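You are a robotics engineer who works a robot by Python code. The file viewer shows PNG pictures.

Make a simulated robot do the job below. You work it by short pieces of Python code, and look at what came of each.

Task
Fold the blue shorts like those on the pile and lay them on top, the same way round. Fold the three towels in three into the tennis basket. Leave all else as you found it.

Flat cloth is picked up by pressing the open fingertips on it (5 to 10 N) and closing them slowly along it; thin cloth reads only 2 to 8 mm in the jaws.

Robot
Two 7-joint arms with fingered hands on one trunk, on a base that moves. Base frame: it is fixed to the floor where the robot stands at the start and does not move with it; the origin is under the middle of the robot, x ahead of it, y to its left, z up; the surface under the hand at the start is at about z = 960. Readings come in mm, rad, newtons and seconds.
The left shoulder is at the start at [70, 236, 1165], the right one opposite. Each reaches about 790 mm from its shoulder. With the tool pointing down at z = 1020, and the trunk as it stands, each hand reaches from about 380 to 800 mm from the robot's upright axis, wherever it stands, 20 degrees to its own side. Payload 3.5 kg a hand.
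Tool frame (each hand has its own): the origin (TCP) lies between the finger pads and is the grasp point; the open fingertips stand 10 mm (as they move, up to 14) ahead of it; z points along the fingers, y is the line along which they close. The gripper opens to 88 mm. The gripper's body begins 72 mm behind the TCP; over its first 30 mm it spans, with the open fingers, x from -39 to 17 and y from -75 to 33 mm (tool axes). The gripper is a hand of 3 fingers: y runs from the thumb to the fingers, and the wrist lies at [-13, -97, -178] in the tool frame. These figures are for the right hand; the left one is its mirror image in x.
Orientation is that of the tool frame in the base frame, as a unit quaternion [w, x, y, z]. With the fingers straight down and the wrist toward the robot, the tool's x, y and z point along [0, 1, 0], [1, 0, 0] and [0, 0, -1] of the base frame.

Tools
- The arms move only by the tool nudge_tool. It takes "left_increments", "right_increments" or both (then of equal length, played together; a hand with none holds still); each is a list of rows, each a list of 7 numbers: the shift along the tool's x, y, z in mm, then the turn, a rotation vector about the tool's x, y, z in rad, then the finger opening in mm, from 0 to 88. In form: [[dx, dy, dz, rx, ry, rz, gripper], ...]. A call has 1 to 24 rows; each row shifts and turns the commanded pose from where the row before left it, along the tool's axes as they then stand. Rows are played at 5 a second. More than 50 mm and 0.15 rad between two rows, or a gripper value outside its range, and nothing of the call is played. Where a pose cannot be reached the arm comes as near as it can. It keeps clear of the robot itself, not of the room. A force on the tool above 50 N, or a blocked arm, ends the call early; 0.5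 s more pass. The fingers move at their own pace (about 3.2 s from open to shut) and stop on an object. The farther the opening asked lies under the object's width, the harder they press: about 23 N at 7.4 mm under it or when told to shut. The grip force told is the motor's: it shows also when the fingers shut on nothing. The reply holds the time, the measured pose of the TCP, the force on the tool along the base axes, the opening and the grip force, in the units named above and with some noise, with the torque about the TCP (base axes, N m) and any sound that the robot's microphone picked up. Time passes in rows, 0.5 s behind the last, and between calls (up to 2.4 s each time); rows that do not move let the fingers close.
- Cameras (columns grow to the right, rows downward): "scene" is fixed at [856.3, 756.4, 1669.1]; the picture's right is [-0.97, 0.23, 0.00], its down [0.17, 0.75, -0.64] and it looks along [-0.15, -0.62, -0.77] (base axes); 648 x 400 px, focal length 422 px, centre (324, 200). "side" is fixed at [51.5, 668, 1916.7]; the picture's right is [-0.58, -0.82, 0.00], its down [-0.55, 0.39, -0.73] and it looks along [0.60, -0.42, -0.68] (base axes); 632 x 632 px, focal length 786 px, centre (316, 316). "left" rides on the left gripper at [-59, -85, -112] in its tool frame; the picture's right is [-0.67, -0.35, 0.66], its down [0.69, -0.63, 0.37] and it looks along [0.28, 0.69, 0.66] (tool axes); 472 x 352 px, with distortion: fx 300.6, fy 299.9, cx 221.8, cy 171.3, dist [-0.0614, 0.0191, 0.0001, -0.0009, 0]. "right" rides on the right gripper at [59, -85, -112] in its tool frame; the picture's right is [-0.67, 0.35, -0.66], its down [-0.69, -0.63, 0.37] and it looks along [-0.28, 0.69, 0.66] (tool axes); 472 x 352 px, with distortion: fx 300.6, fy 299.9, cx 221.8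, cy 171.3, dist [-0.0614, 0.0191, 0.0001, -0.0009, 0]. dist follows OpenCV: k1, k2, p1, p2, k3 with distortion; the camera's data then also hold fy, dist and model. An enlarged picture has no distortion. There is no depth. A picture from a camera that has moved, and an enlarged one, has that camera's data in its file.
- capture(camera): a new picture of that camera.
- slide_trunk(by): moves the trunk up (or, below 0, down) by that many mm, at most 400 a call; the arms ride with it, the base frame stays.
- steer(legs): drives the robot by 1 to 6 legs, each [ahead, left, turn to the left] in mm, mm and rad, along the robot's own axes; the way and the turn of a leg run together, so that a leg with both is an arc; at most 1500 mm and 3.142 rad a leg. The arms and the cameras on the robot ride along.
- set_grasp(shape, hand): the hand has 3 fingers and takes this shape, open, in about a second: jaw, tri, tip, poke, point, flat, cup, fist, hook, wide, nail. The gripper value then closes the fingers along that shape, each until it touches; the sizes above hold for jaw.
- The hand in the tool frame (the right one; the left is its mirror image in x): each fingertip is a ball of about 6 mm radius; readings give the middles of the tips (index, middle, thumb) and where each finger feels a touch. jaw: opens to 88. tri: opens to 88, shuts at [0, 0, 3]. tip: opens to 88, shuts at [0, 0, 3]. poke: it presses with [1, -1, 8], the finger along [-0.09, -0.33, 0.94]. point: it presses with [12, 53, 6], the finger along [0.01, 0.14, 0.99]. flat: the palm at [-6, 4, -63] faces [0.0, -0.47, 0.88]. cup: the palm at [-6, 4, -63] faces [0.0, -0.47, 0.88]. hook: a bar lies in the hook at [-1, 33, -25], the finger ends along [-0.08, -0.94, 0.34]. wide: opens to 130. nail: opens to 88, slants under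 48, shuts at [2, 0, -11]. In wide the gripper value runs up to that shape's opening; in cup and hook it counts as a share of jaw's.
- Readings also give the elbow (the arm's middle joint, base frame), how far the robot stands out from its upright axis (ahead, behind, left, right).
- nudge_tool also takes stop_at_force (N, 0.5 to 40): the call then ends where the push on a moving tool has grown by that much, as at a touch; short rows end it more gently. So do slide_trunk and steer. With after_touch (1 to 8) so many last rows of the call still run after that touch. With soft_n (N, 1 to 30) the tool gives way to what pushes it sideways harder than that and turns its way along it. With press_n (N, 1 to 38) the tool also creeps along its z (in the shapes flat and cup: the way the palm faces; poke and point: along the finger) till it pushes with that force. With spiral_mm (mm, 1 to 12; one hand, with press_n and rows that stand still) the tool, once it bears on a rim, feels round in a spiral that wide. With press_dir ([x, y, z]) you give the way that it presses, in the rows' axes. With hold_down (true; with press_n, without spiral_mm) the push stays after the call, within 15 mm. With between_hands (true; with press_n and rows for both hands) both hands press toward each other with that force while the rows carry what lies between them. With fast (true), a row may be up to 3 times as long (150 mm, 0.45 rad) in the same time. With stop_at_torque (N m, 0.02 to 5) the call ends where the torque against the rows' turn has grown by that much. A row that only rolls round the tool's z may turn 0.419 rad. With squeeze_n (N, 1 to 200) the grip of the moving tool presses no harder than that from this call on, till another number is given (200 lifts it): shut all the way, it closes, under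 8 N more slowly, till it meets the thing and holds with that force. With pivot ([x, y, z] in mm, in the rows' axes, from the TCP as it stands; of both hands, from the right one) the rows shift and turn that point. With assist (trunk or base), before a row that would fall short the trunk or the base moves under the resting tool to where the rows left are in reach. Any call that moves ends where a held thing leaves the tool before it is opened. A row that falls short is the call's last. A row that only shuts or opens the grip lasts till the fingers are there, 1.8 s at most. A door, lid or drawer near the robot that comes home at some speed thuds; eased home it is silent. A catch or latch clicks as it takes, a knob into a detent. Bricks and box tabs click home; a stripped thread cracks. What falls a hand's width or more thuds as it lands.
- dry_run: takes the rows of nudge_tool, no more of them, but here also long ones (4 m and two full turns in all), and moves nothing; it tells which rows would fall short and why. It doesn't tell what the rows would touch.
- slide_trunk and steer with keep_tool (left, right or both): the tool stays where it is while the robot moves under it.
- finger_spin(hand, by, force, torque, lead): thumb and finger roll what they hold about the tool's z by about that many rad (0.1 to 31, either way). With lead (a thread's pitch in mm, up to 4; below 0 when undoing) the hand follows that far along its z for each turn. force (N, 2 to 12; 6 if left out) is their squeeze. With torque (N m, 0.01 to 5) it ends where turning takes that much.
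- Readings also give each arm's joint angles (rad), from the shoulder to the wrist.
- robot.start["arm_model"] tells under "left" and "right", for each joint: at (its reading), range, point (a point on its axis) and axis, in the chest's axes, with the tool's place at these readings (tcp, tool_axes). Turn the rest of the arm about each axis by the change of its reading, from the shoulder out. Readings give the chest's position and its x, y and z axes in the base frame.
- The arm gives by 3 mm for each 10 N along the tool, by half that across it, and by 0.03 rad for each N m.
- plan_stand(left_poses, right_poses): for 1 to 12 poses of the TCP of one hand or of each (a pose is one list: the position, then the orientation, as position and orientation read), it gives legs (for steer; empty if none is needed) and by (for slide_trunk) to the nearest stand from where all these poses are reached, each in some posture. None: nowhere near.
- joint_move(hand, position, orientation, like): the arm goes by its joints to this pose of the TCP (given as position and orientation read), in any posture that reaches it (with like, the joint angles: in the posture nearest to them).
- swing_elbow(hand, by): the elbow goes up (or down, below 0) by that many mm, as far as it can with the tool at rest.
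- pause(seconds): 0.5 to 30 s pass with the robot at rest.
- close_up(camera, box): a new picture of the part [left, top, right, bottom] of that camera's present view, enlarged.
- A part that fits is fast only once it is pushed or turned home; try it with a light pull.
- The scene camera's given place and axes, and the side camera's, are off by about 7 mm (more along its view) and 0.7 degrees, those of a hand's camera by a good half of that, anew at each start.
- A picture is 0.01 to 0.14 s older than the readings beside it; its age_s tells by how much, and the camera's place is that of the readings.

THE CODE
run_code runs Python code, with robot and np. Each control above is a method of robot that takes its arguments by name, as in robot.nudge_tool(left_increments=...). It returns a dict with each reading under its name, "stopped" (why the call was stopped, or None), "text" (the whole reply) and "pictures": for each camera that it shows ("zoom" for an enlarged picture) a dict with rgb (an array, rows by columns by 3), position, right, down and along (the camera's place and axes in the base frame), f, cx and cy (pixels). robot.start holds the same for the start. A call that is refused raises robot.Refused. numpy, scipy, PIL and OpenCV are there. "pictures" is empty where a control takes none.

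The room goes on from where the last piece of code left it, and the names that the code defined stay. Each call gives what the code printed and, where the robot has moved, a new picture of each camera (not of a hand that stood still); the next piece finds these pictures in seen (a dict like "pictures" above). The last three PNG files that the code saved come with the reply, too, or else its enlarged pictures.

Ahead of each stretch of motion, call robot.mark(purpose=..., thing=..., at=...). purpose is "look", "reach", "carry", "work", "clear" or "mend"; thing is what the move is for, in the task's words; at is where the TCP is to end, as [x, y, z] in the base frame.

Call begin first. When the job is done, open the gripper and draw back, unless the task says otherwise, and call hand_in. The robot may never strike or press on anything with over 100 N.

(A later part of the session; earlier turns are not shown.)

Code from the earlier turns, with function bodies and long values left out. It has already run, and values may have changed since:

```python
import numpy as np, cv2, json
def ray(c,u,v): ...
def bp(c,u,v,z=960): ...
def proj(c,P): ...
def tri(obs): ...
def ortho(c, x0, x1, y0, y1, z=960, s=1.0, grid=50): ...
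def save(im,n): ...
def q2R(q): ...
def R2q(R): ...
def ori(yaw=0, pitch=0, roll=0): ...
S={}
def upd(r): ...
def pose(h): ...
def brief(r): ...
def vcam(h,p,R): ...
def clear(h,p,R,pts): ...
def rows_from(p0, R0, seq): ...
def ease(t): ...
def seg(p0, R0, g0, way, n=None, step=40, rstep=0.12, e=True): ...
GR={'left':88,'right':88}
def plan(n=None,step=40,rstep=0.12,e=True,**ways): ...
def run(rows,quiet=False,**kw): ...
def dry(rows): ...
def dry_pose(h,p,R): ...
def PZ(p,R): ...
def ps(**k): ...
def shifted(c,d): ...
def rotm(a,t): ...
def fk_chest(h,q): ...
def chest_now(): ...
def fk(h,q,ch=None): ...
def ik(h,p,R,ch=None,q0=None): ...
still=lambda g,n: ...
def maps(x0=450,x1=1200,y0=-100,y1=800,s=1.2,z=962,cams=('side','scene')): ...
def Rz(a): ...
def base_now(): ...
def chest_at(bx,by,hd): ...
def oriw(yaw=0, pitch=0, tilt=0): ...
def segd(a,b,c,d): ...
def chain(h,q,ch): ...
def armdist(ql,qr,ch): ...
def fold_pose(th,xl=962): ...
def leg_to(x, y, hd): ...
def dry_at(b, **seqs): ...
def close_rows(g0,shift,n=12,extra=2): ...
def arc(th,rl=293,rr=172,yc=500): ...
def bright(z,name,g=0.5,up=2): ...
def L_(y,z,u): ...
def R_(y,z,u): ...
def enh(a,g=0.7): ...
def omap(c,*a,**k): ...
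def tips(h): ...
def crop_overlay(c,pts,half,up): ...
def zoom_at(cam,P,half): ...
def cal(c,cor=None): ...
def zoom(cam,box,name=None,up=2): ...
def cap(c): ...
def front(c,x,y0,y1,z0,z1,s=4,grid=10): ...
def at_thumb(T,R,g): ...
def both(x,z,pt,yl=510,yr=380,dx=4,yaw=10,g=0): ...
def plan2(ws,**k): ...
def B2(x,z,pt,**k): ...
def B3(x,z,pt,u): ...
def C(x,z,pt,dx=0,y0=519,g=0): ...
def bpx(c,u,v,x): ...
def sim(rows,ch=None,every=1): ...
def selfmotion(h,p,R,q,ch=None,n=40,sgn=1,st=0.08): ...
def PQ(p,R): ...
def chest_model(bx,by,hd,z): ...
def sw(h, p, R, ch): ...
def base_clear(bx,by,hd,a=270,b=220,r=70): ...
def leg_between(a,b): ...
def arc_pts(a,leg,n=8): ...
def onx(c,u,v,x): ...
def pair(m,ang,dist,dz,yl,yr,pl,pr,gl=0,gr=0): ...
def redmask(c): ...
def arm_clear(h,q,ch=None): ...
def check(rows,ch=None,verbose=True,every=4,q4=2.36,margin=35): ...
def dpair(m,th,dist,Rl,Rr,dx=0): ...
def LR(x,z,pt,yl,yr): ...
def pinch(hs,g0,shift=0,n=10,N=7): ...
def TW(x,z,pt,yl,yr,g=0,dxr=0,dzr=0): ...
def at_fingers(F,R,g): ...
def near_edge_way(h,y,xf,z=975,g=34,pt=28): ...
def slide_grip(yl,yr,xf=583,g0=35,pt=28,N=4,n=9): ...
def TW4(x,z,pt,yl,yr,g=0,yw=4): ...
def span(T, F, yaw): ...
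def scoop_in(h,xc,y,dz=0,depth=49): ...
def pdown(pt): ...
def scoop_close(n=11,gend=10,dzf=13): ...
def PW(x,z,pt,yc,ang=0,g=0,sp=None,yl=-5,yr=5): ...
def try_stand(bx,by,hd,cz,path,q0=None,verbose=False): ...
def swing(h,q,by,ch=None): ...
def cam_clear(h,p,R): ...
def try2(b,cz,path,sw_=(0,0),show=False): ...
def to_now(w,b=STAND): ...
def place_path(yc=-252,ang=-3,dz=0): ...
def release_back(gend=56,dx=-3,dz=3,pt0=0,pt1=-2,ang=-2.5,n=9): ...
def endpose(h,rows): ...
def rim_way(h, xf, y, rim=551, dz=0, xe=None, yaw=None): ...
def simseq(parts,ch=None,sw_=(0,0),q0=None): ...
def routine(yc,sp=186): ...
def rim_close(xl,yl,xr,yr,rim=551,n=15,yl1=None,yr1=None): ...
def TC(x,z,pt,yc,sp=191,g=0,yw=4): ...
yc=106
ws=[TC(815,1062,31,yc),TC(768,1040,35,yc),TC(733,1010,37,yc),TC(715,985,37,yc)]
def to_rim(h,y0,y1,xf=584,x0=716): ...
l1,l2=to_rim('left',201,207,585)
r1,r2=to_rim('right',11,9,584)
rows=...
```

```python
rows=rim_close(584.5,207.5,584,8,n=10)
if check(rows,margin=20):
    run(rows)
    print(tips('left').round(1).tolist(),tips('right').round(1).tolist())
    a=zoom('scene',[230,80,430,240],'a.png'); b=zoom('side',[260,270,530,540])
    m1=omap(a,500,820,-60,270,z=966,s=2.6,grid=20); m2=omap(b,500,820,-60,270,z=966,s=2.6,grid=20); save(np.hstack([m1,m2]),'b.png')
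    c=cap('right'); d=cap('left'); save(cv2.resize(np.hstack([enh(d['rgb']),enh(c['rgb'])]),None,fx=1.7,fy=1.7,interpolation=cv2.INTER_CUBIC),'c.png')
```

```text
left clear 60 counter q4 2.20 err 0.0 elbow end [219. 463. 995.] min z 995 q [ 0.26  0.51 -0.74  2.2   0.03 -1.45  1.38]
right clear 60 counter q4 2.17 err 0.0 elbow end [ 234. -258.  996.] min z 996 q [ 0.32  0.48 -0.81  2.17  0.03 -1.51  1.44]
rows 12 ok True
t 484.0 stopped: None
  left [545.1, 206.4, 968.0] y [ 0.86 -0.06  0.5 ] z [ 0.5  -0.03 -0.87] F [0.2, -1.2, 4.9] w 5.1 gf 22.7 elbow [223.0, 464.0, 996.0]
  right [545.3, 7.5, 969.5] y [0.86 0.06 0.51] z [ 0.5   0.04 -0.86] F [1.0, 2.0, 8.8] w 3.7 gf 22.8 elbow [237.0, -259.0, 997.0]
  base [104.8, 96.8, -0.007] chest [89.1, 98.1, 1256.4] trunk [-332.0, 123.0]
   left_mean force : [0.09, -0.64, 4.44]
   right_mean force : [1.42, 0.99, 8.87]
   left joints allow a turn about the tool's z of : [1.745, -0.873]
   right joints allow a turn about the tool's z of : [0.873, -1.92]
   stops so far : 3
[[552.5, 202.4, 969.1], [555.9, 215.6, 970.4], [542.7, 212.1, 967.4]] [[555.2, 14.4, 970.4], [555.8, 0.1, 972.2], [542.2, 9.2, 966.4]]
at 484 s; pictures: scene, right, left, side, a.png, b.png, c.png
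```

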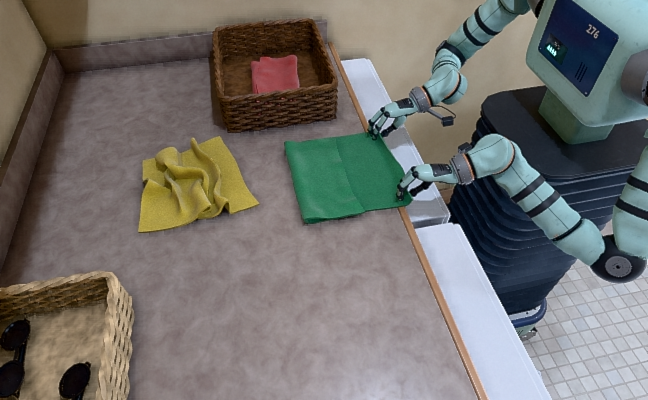

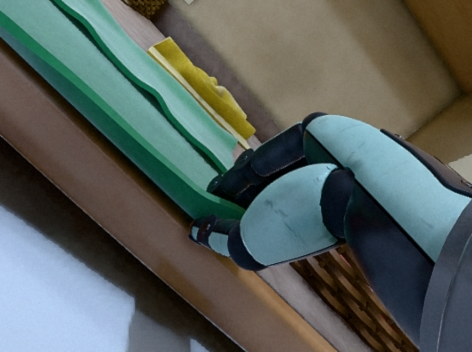

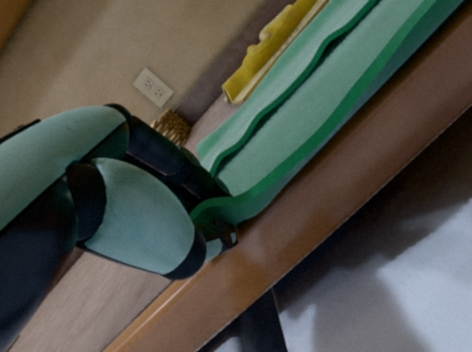

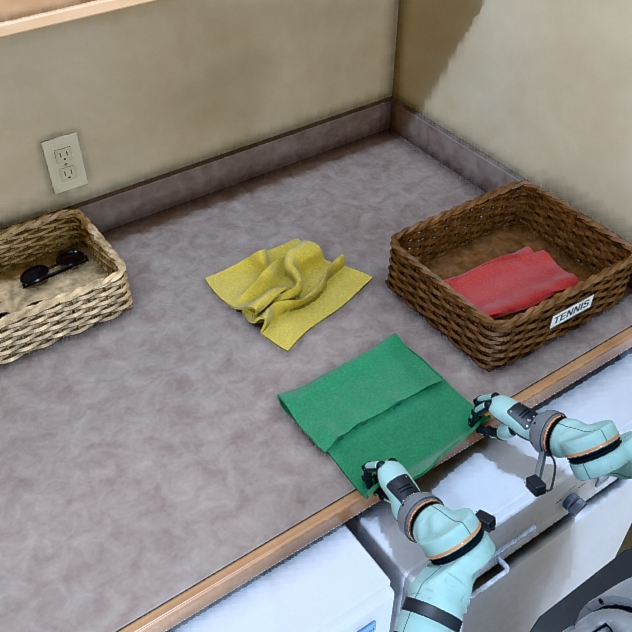

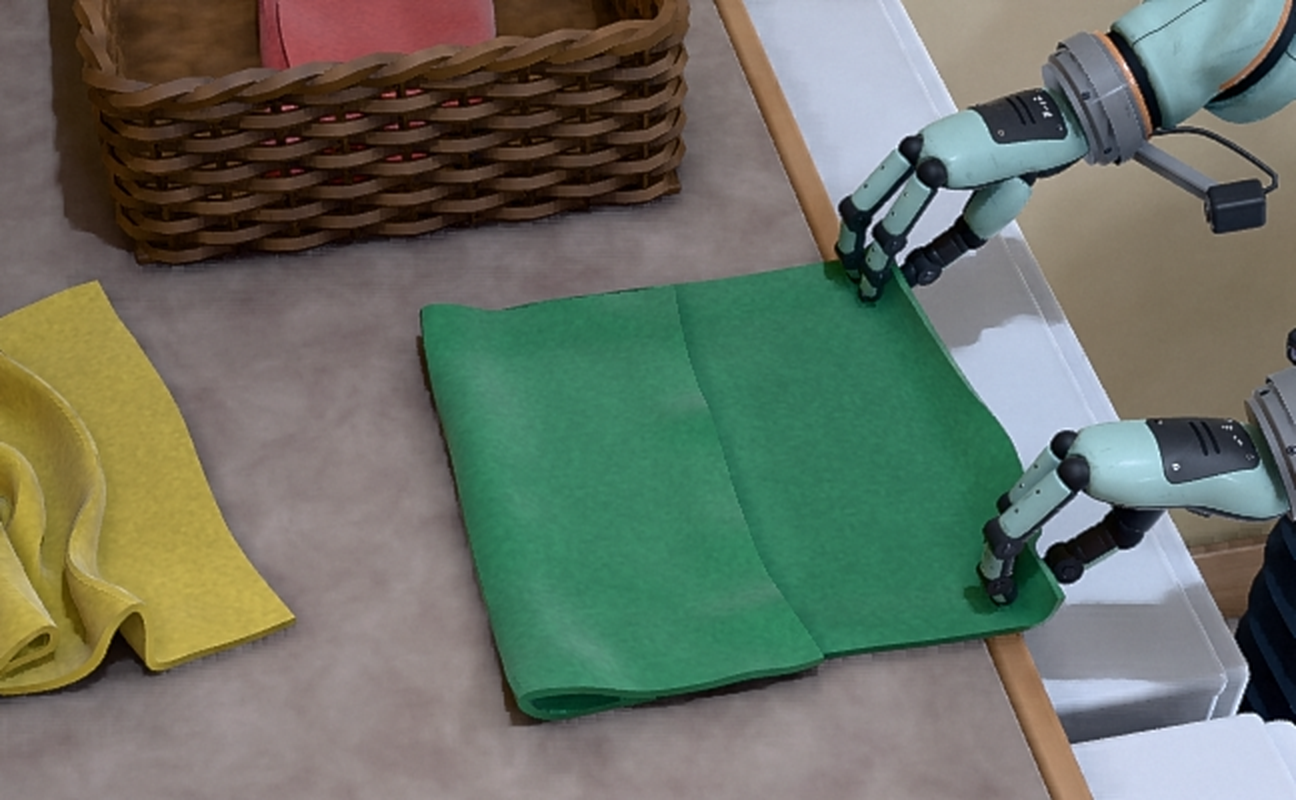

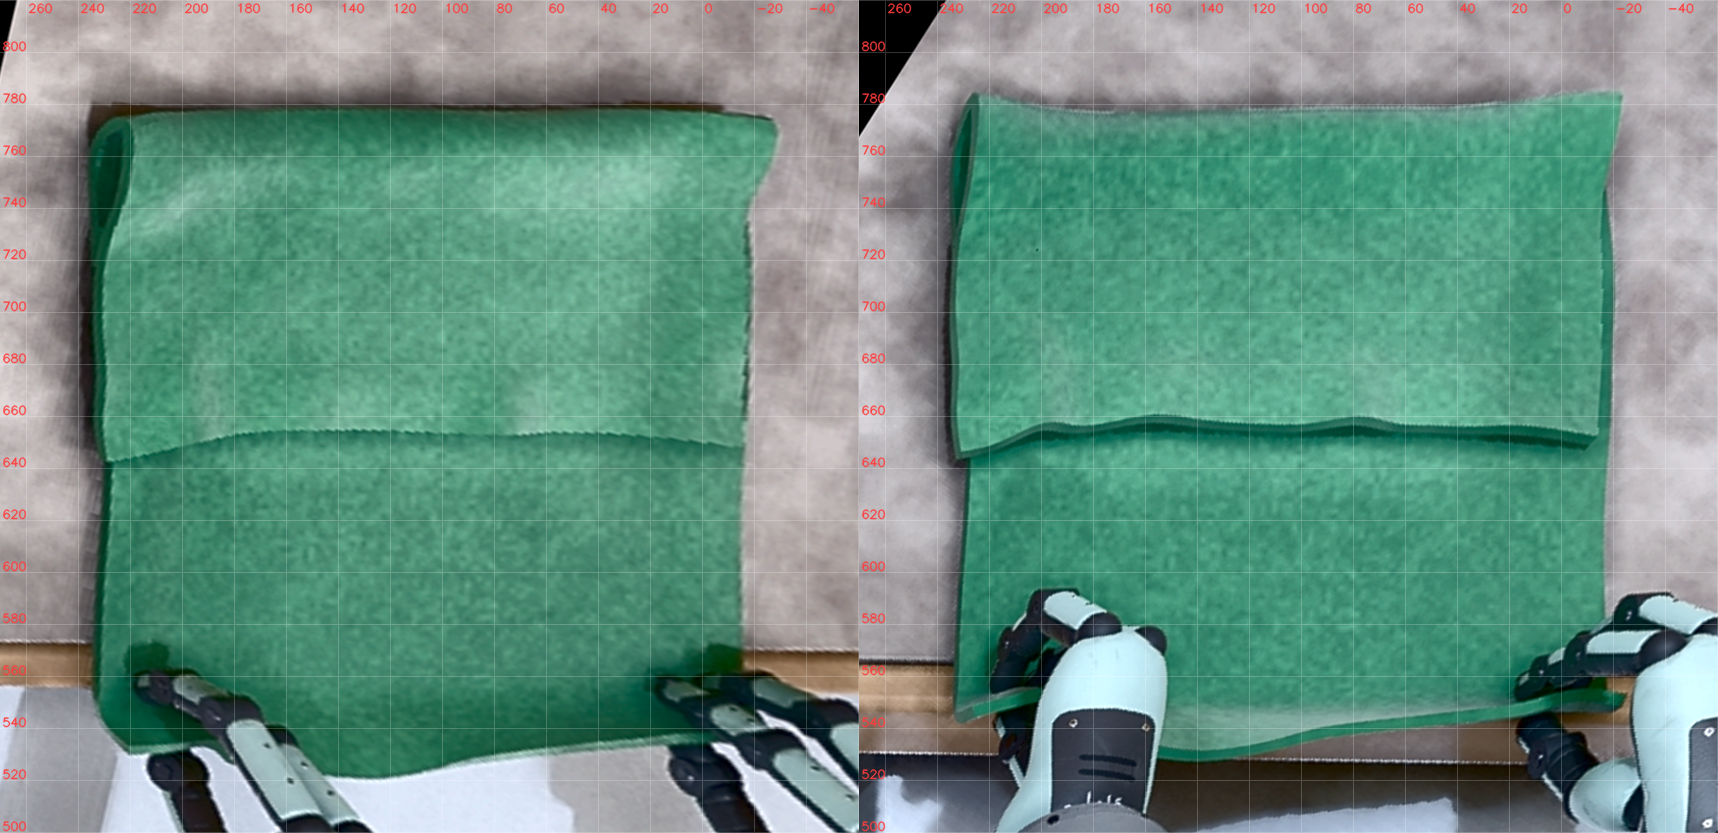

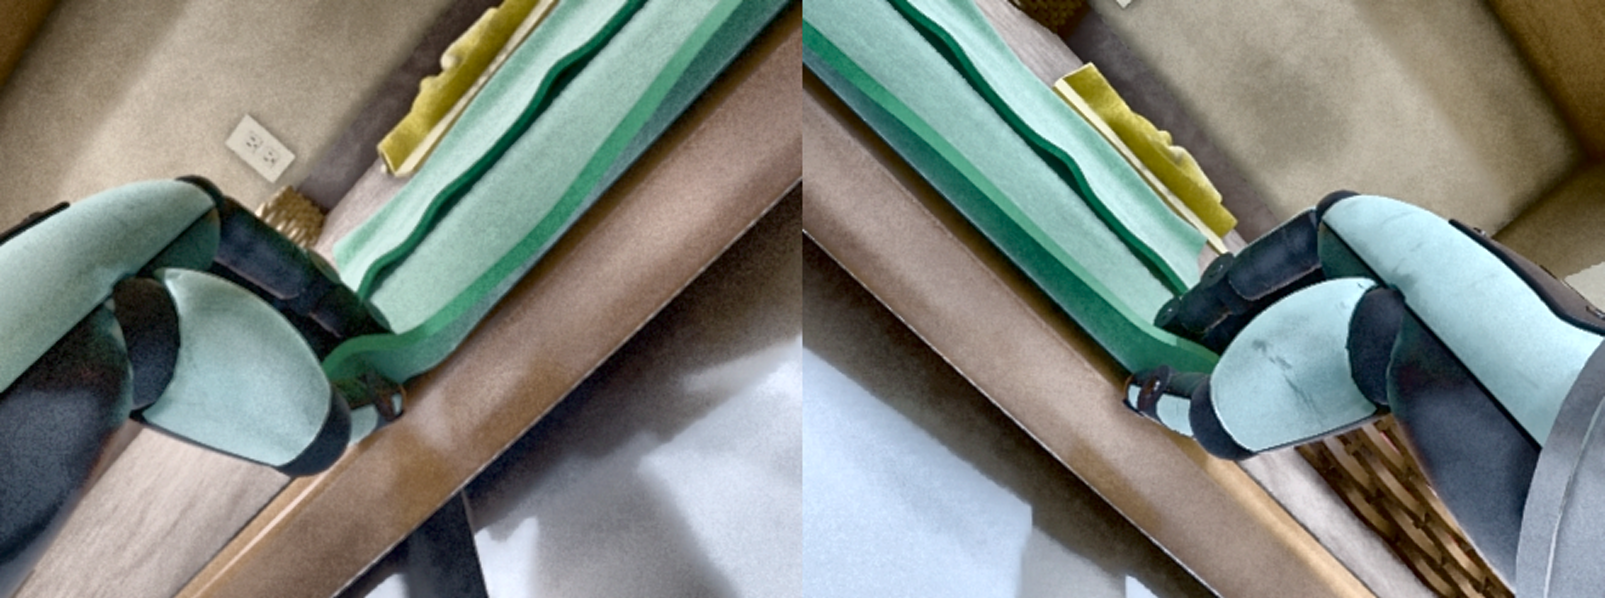

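```python
yc=107.5; sp=200
ws=[TC(548,981,28,yc,sp),TC(565,1013,23,yc,sp),TC(603,1042,16,yc,sp),TC(650,1052,8,yc,sp),TC(698,1037,1,yc,sp),TC(729,1009,-4,yc,sp),TC(741,992,-5,yc,sp)]
rows=plan2(ws,step=22)
if check(rows,margin=20):
    robot.mark(purpose='work',thing='green towel',at=[741,107,992])
    run(rows)
    a=zoom('scene',[230,80,430,240],'a.png'); b=zoom('side',[260,270,530,540])
    m1=omap(a,560,820,-60,270,z=972,s=2.6,grid=20); m2=omap(b,560,820,-60,270,z=972,s=2.6,grid=20); save(np.hstack([m1,m2]),'b.png')
    c=cap('right'); d=cap('left'); save(cv2.resize(np.hstack([enh(d['rgb']),enh(c['rgb'])]),None,fx=1.7,fy=1.7,interpolation=cv2.INTER_CUBIC),'c.png')
```

```text
left clear 79 counter q4 2.23 err 0.0 elbow end [ 407.  351. 1117.] min z 997 q [ 1.01  0.26 -0.39  1.08  0.87 -1.64  0.93]
right clear 43 b_near q4 2.20 err 0.0 elbow end [ 410. -143. 1123.] min z 998 q [ 1.05  0.22 -0.42  1.04  0.85 -1.62  0.95]
rows 15 ok True
t 487.7 stopped: None
  left [741.6, 209.0, 989.5] y [ 0.99 -0.07 -0.09] z [-0.09  0.01 -1.  ] F [-1.4, -2.1, 1.9] w 2.3 gf 23.0 elbow [408.0, 352.0, 1113.0]
  right [742.1, 7.5, 990.5] y [ 0.99  0.07 -0.09] z [-0.09 -0.01 -1.  ] F [-1.8, 2.8, 0.9] w 3.0 gf 22.8 elbow [411.0, -142.0, 1121.0]
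  base [104.8, 96.8, -0.007] chest [92.6, 98.5, 1256.8] trunk [-332.0, 123.0]
   left joints allow a turn about the tool's z of : [1.047, -1.047]
   right joints allow a turn about the tool's z of : [0.873, -1.047]
   stops so far : 3
at 488 s; pictures: scene, right, left, side, a.png, b.png, c.png
```

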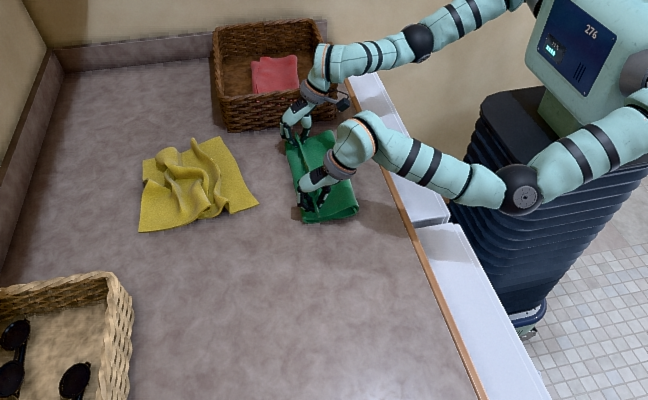

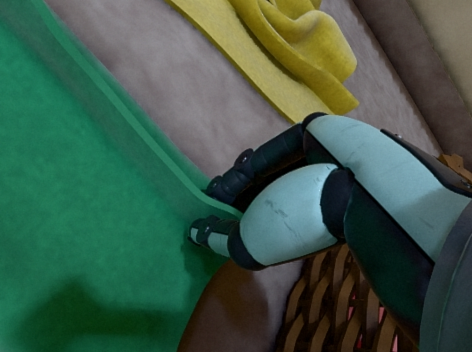

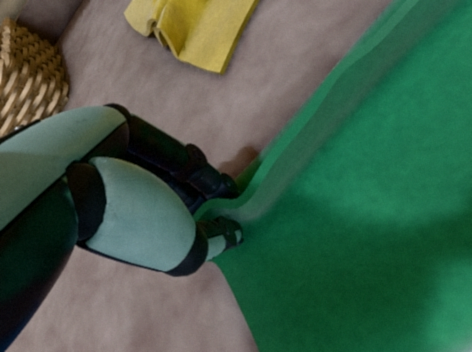

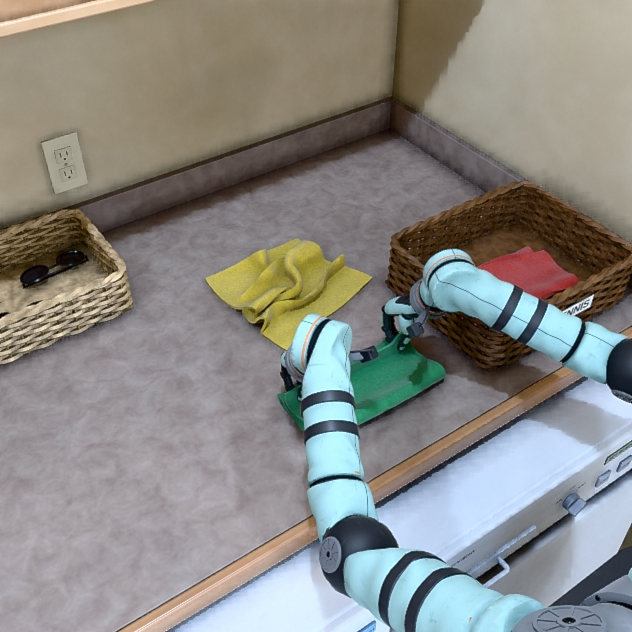

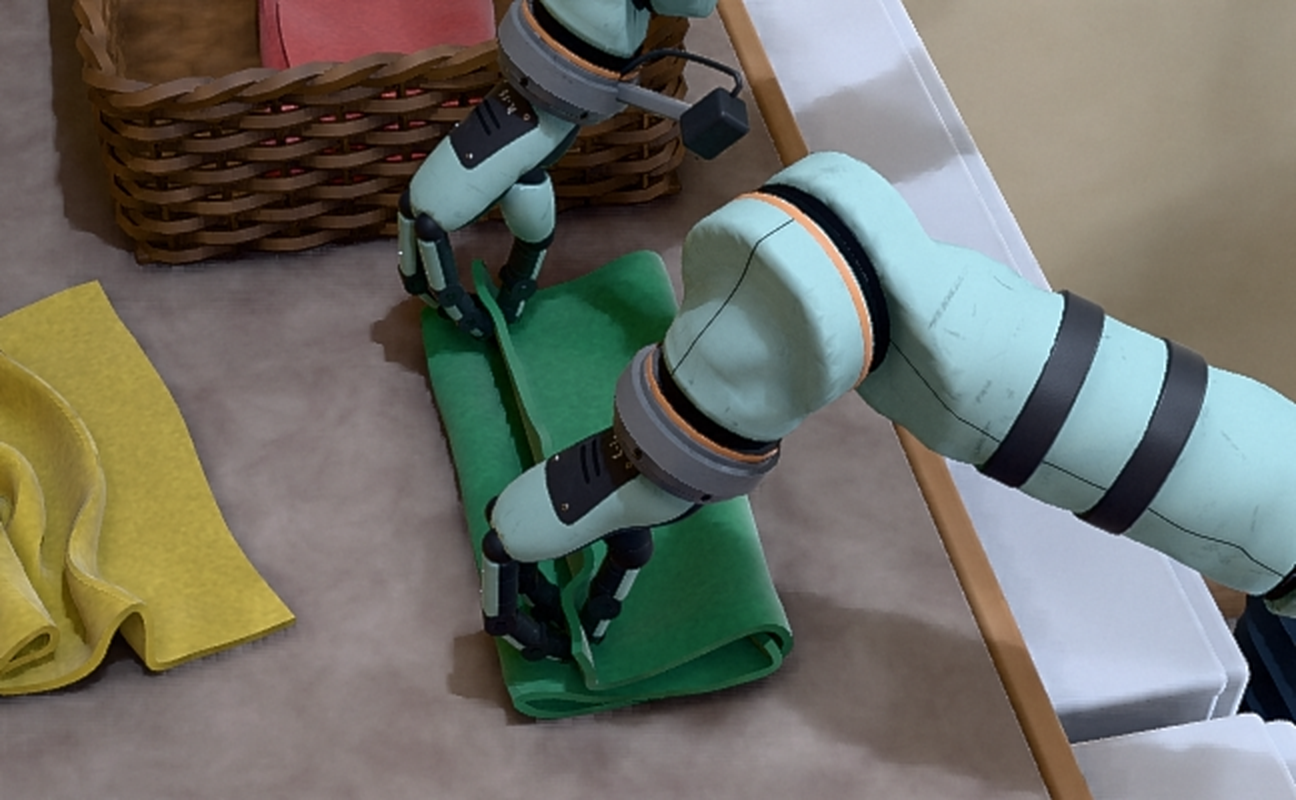

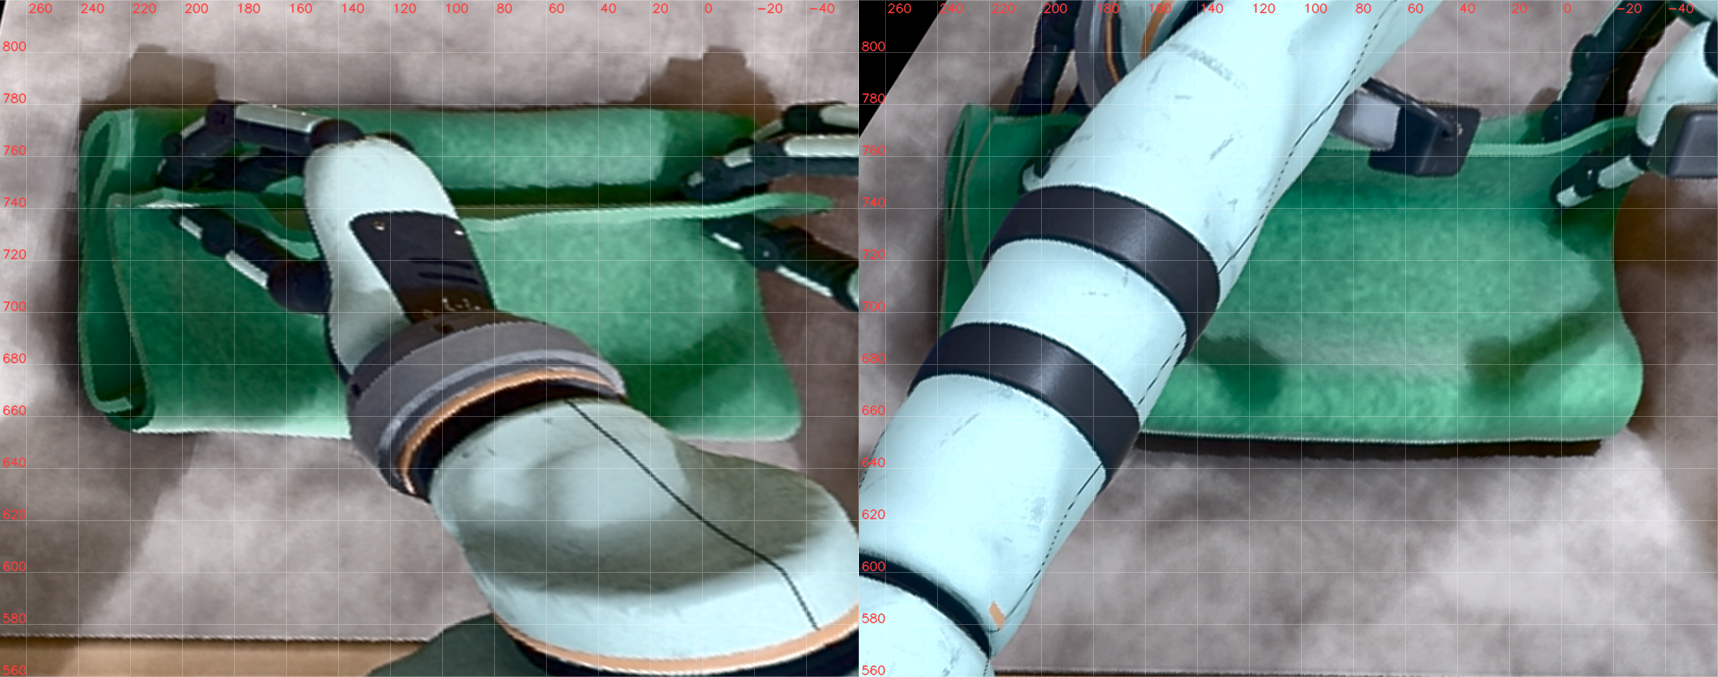

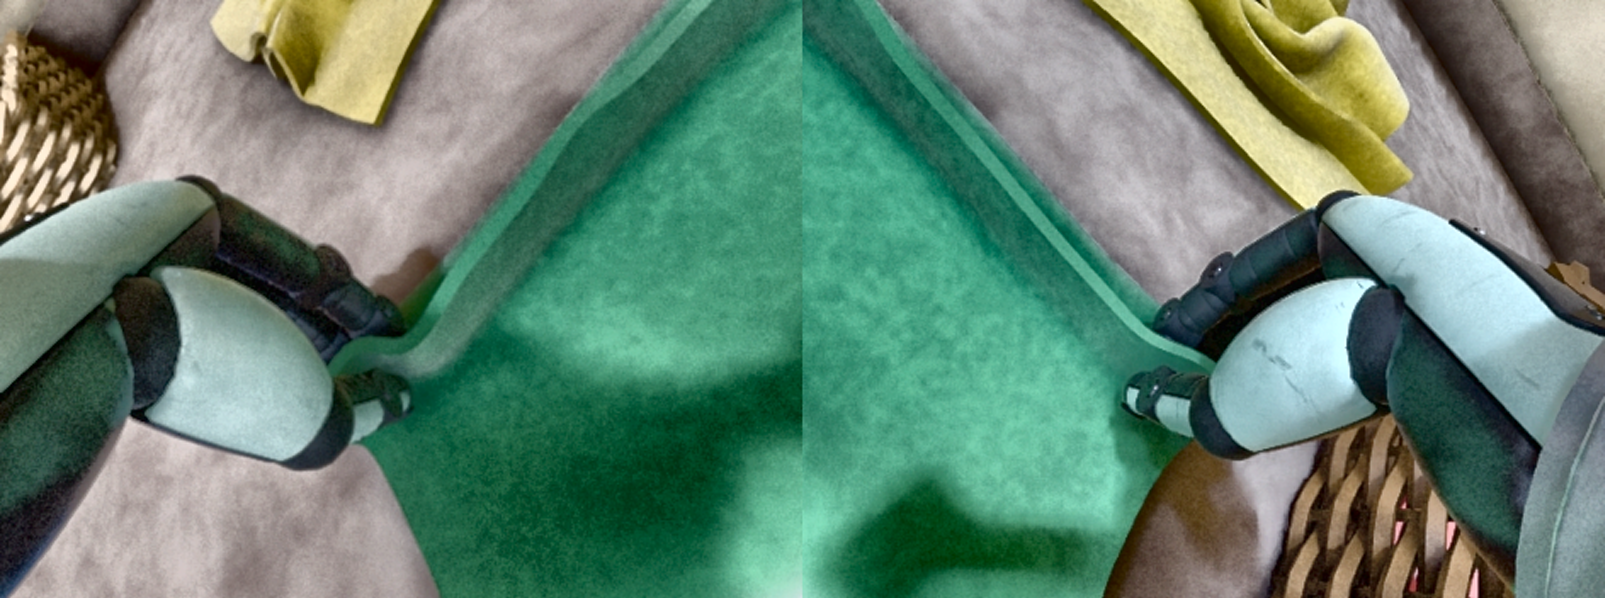

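```python
def release_fwd(pt0,pt1=12,gend=50,dx=2,dz=3,n=8):
    seqs={}
    for h,yw in(('left',-4),('right',4)):
        p,R=pose(h); t=p+R@np.array([0,-8,2])
        seqs[h+'_increments']=rows_from(p,R,[at_thumb(t+np.array([dx,0,dz])*s,ori(yw,pt0+(pt1-pt0)*min(1,1.5*s)),6+(gend-6)*s) for s in np.linspace(0,1,n+1)[1:]])
    return seqs
rows=release_fwd(-5,14,52,4,3)
if check(rows,margin=20):
    robot.mark(purpose='clear',thing='green towel',at=[770,107,1000])
    run(rows); print(tips('left').round(1).tolist(),tips('right').round(1).tolist())
    a=zoom('scene',[230,80,430,240],'a.png'); b=zoom('side',[260,270,530,540])
    m1=omap(a,560,820,-60,270,z=972,s=2.6,grid=20); m2=omap(b,560,820,-60,270,z=972,s=2.6,grid=20); save(np.hstack([m1,m2]),'b.png')
    c=cap('right'); d=cap('left'); save(cv2.resize(np.hstack([enh(d['rgb']),enh(c['rgb'])]),None,fx=1.7,fy=1.7,interpolation=cv2.INTER_CUBIC),'c.png')
```

```text
left clear 85 counter q4 1.31 err 0.0 elbow end [ 390.  374. 1088.] min z 1083 q [ 0.89  0.31 -0.45  1.27  0.56 -1.31  0.94]
right clear 28 b_near q4 1.26 err 0.0 elbow end [ 394. -167. 1094.] min z 1089 q [ 0.93  0.27 -0.5   1.22  0.55 -1.3   0.98]
rows 8 ok True
t 489.8 stopped: None
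  left [768.4, 207.5, 1000.6] y [ 0.97 -0.07  0.24] z [ 0.24 -0.02 -0.97] F [-0.4, 0.5, 0.1] w 49.7 gf 0.0 elbow [389.0, 374.0, 1087.0]
  right [768.7, 9.2, 1000.5] y [0.97 0.06 0.24] z [ 0.24  0.02 -0.97] F [-1.1, 0.7, 0.5] w 49.7 gf 0.1 elbow [393.0, -166.0, 1094.0]
  base [104.8, 96.8, -0.007] chest [92.8, 98.5, 1256.8] trunk [-332.0, 123.0]
   left joints allow a turn about the tool's z of : [1.396, -1.396]
   right joints allow a turn about the tool's z of : [1.222, -1.396]
   stops so far : 3
[[800.3, 200.3, 1005.4], [800.5, 215.4, 1005.6], [738.6, 209.7, 989.9]] [[800.2, 16.7, 1004.4], [800.4, 1.2, 1005.5], [738.3, 7.3, 989.5]]
at 490 s; pictures: scene, right, left, side, a.png, b.png, c.png
```

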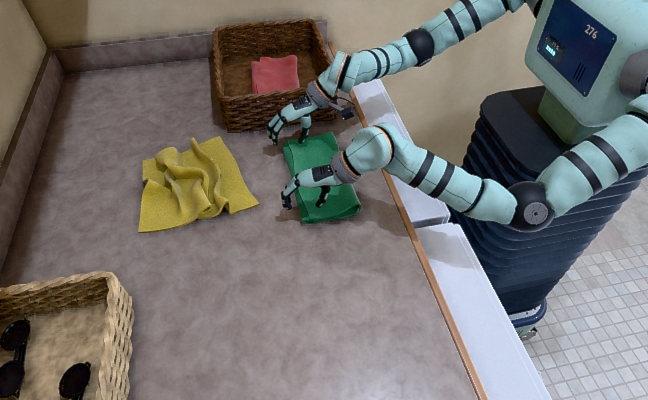

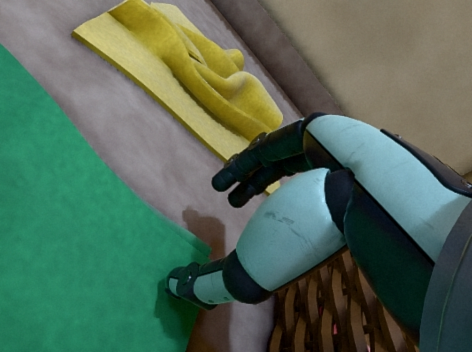

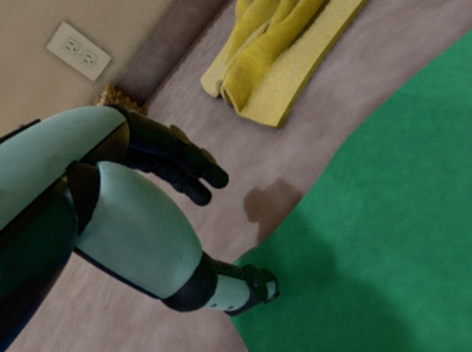

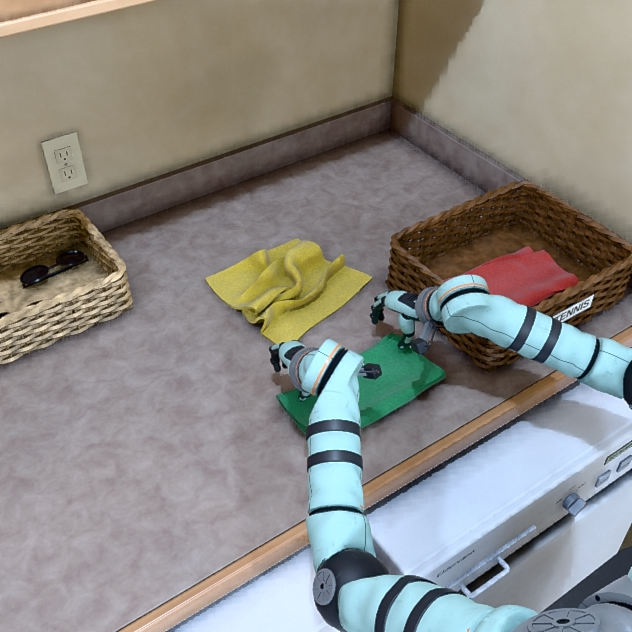

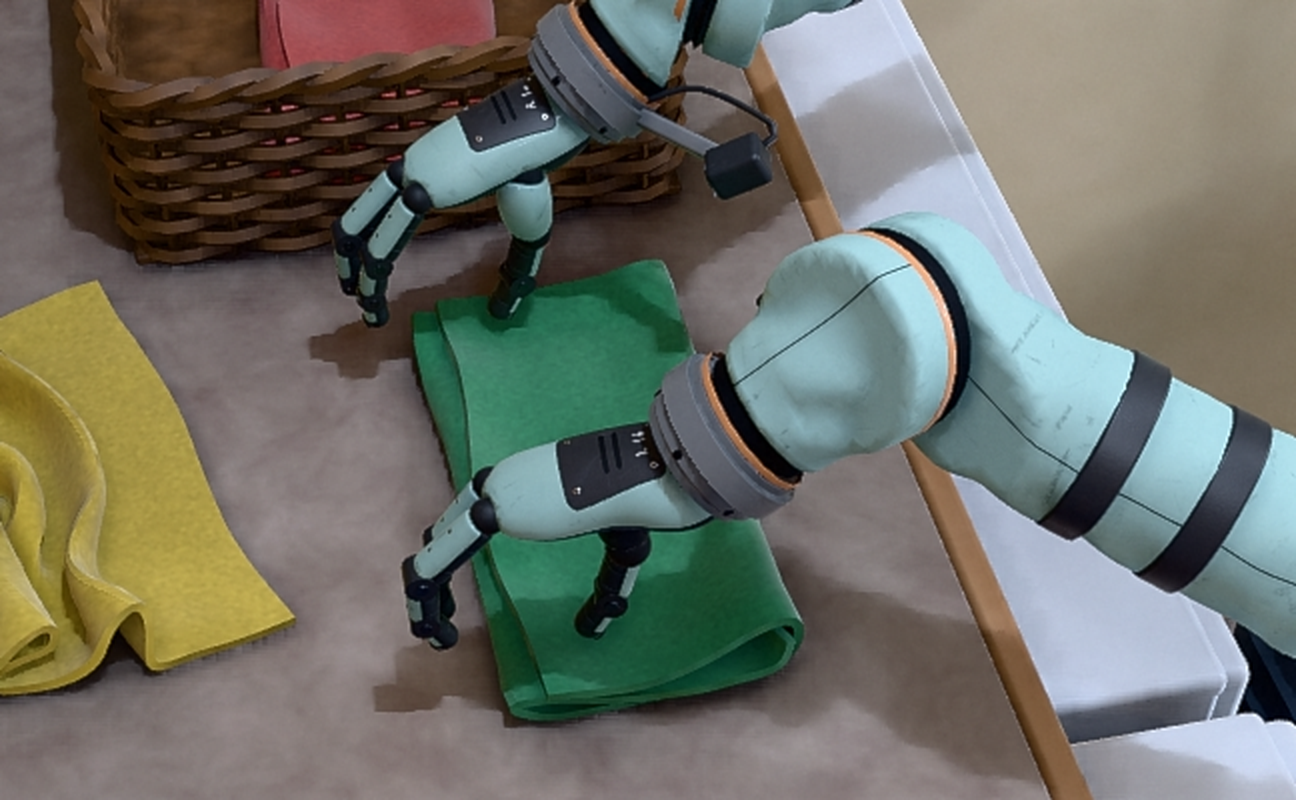

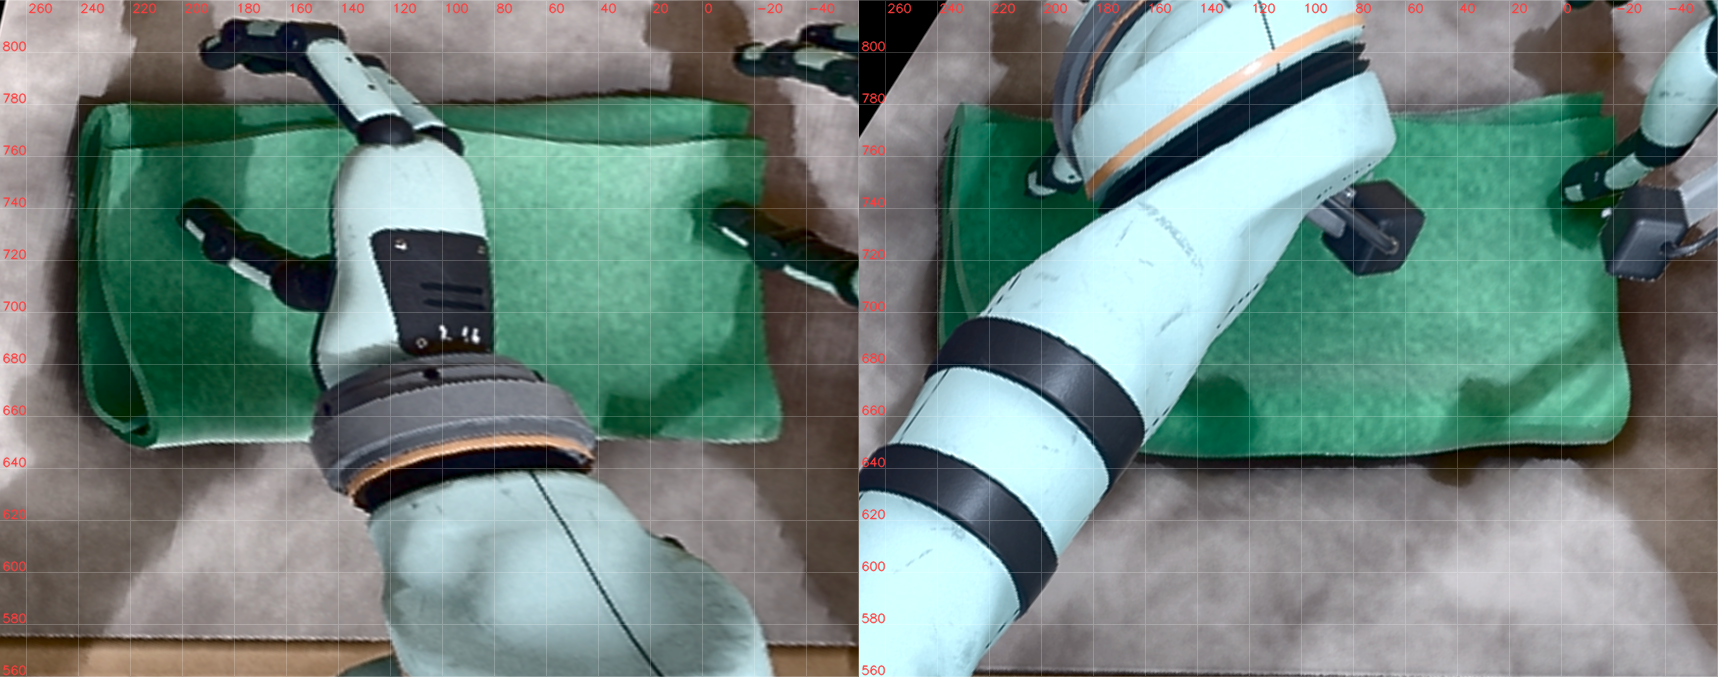

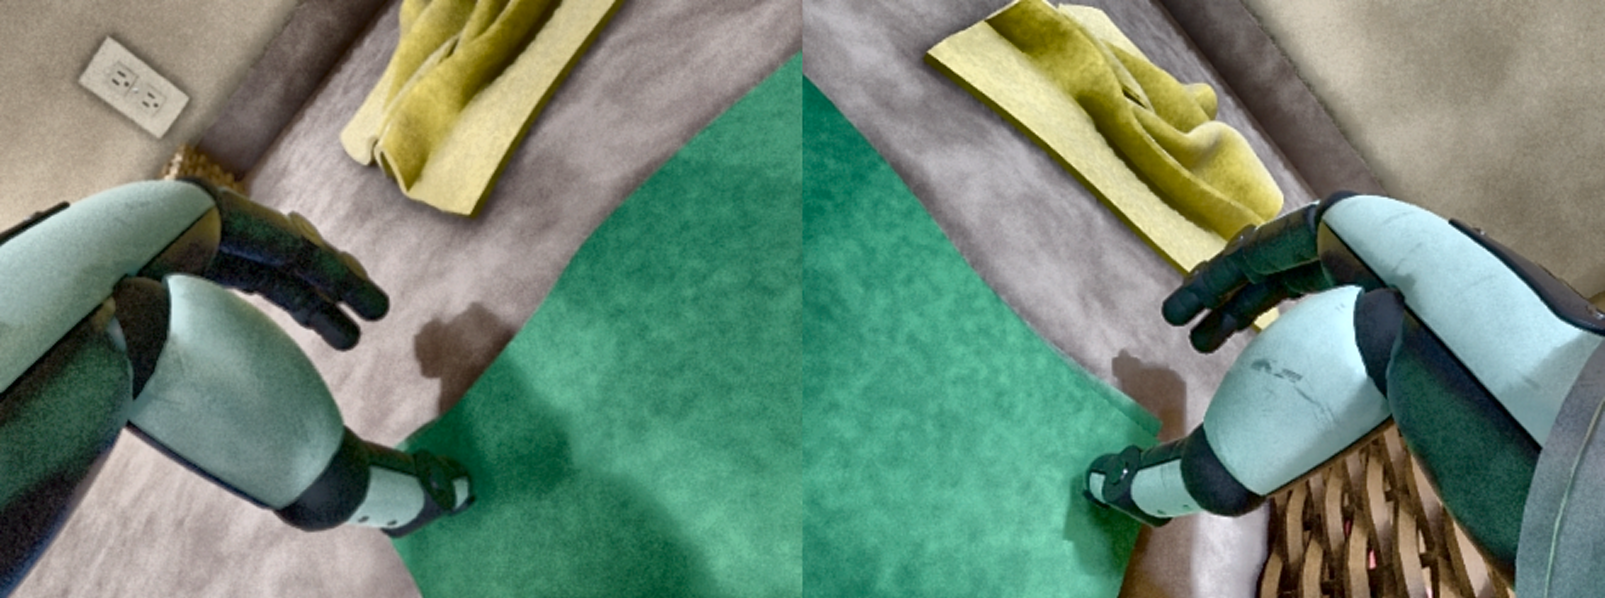

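```python
def scoop(xl,yl,xr,yr):
    L=[(pose('left')[0]+[-12,0,18],ori(-4,12),53),scoop_in('left',xl,yl,42),scoop_in('left',xl,yl,3)]
    Rr=[(pose('right')[0]+[-12,0,18],ori(4,12),53),scoop_in('right',xr,yr,42),scoop_in('right',xr,yr,3)]
    rows=plan(left=L,right=Rr,step=20)
    if not check(rows,margin=20): return
    r=run(rows,quiet=True)
    if r['stopped']: brief(r); return
    rs=[[0,*map(float,np.array(pdown(11.5))[1:]*1.2),0,0,0,GR['left']]]*2+still(GR['left'],3)
    r=robot.nudge_tool(left_increments=rs,right_increments=rs,press_n=6,press_dir=pdown(11.5)); upd(r); GR['right']=GR['left']
    print(tips('left').round(1).tolist(),tips('right').round(1).tolist(),S['left_wrist_force'],S['right_wrist_force'],r.get('left_touch'),r.get('right_touch'))
def handpics(n='c.png'):
    c=cap('right'); d=cap('left'); save(cv2.resize(np.hstack([enh(d['rgb']),enh(c['rgb'])]),None,fx=1.7,fy=1.7,interpolation=cv2.INTER_CUBIC),n)
robot.mark(purpose='reach',thing='green towel',at=[665,110,975])
scoop(647,196,648,24)
a=zoom('scene',[250,100,410,240],'a.png'); handpics()
```

```text
left clear 68 counter q4 1.78 err 0.0 elbow end [ 329.  394. 1029.] min z 1029 q [ 0.62  0.31 -0.46  1.73  0.58 -1.61  1.09]
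right clear 37 b_near q4 1.74 err 0.0 elbow end [ 337. -185. 1033.] min z 1033 q [ 0.67  0.27 -0.52  1.69  0.56 -1.62  1.14]
rows 10 ok True
[[694.6, 191.5, 980.2], [695.9, 205.0, 980.0], [631.0, 201.7, 967.9]] [[695.3, 28.7, 978.6], [696.8, 13.7, 980.0], [631.3, 18.2, 966.7]] [-0.3, 0.4, 5.9] [0.8, -2.1, 6.0] [None, None, [-3.1, -37.0, 8.8]] [None, None, [3.3, -36.3, 9.9]]
at 493 s; pictures: scene, right, left, side, a.png, c.png
```

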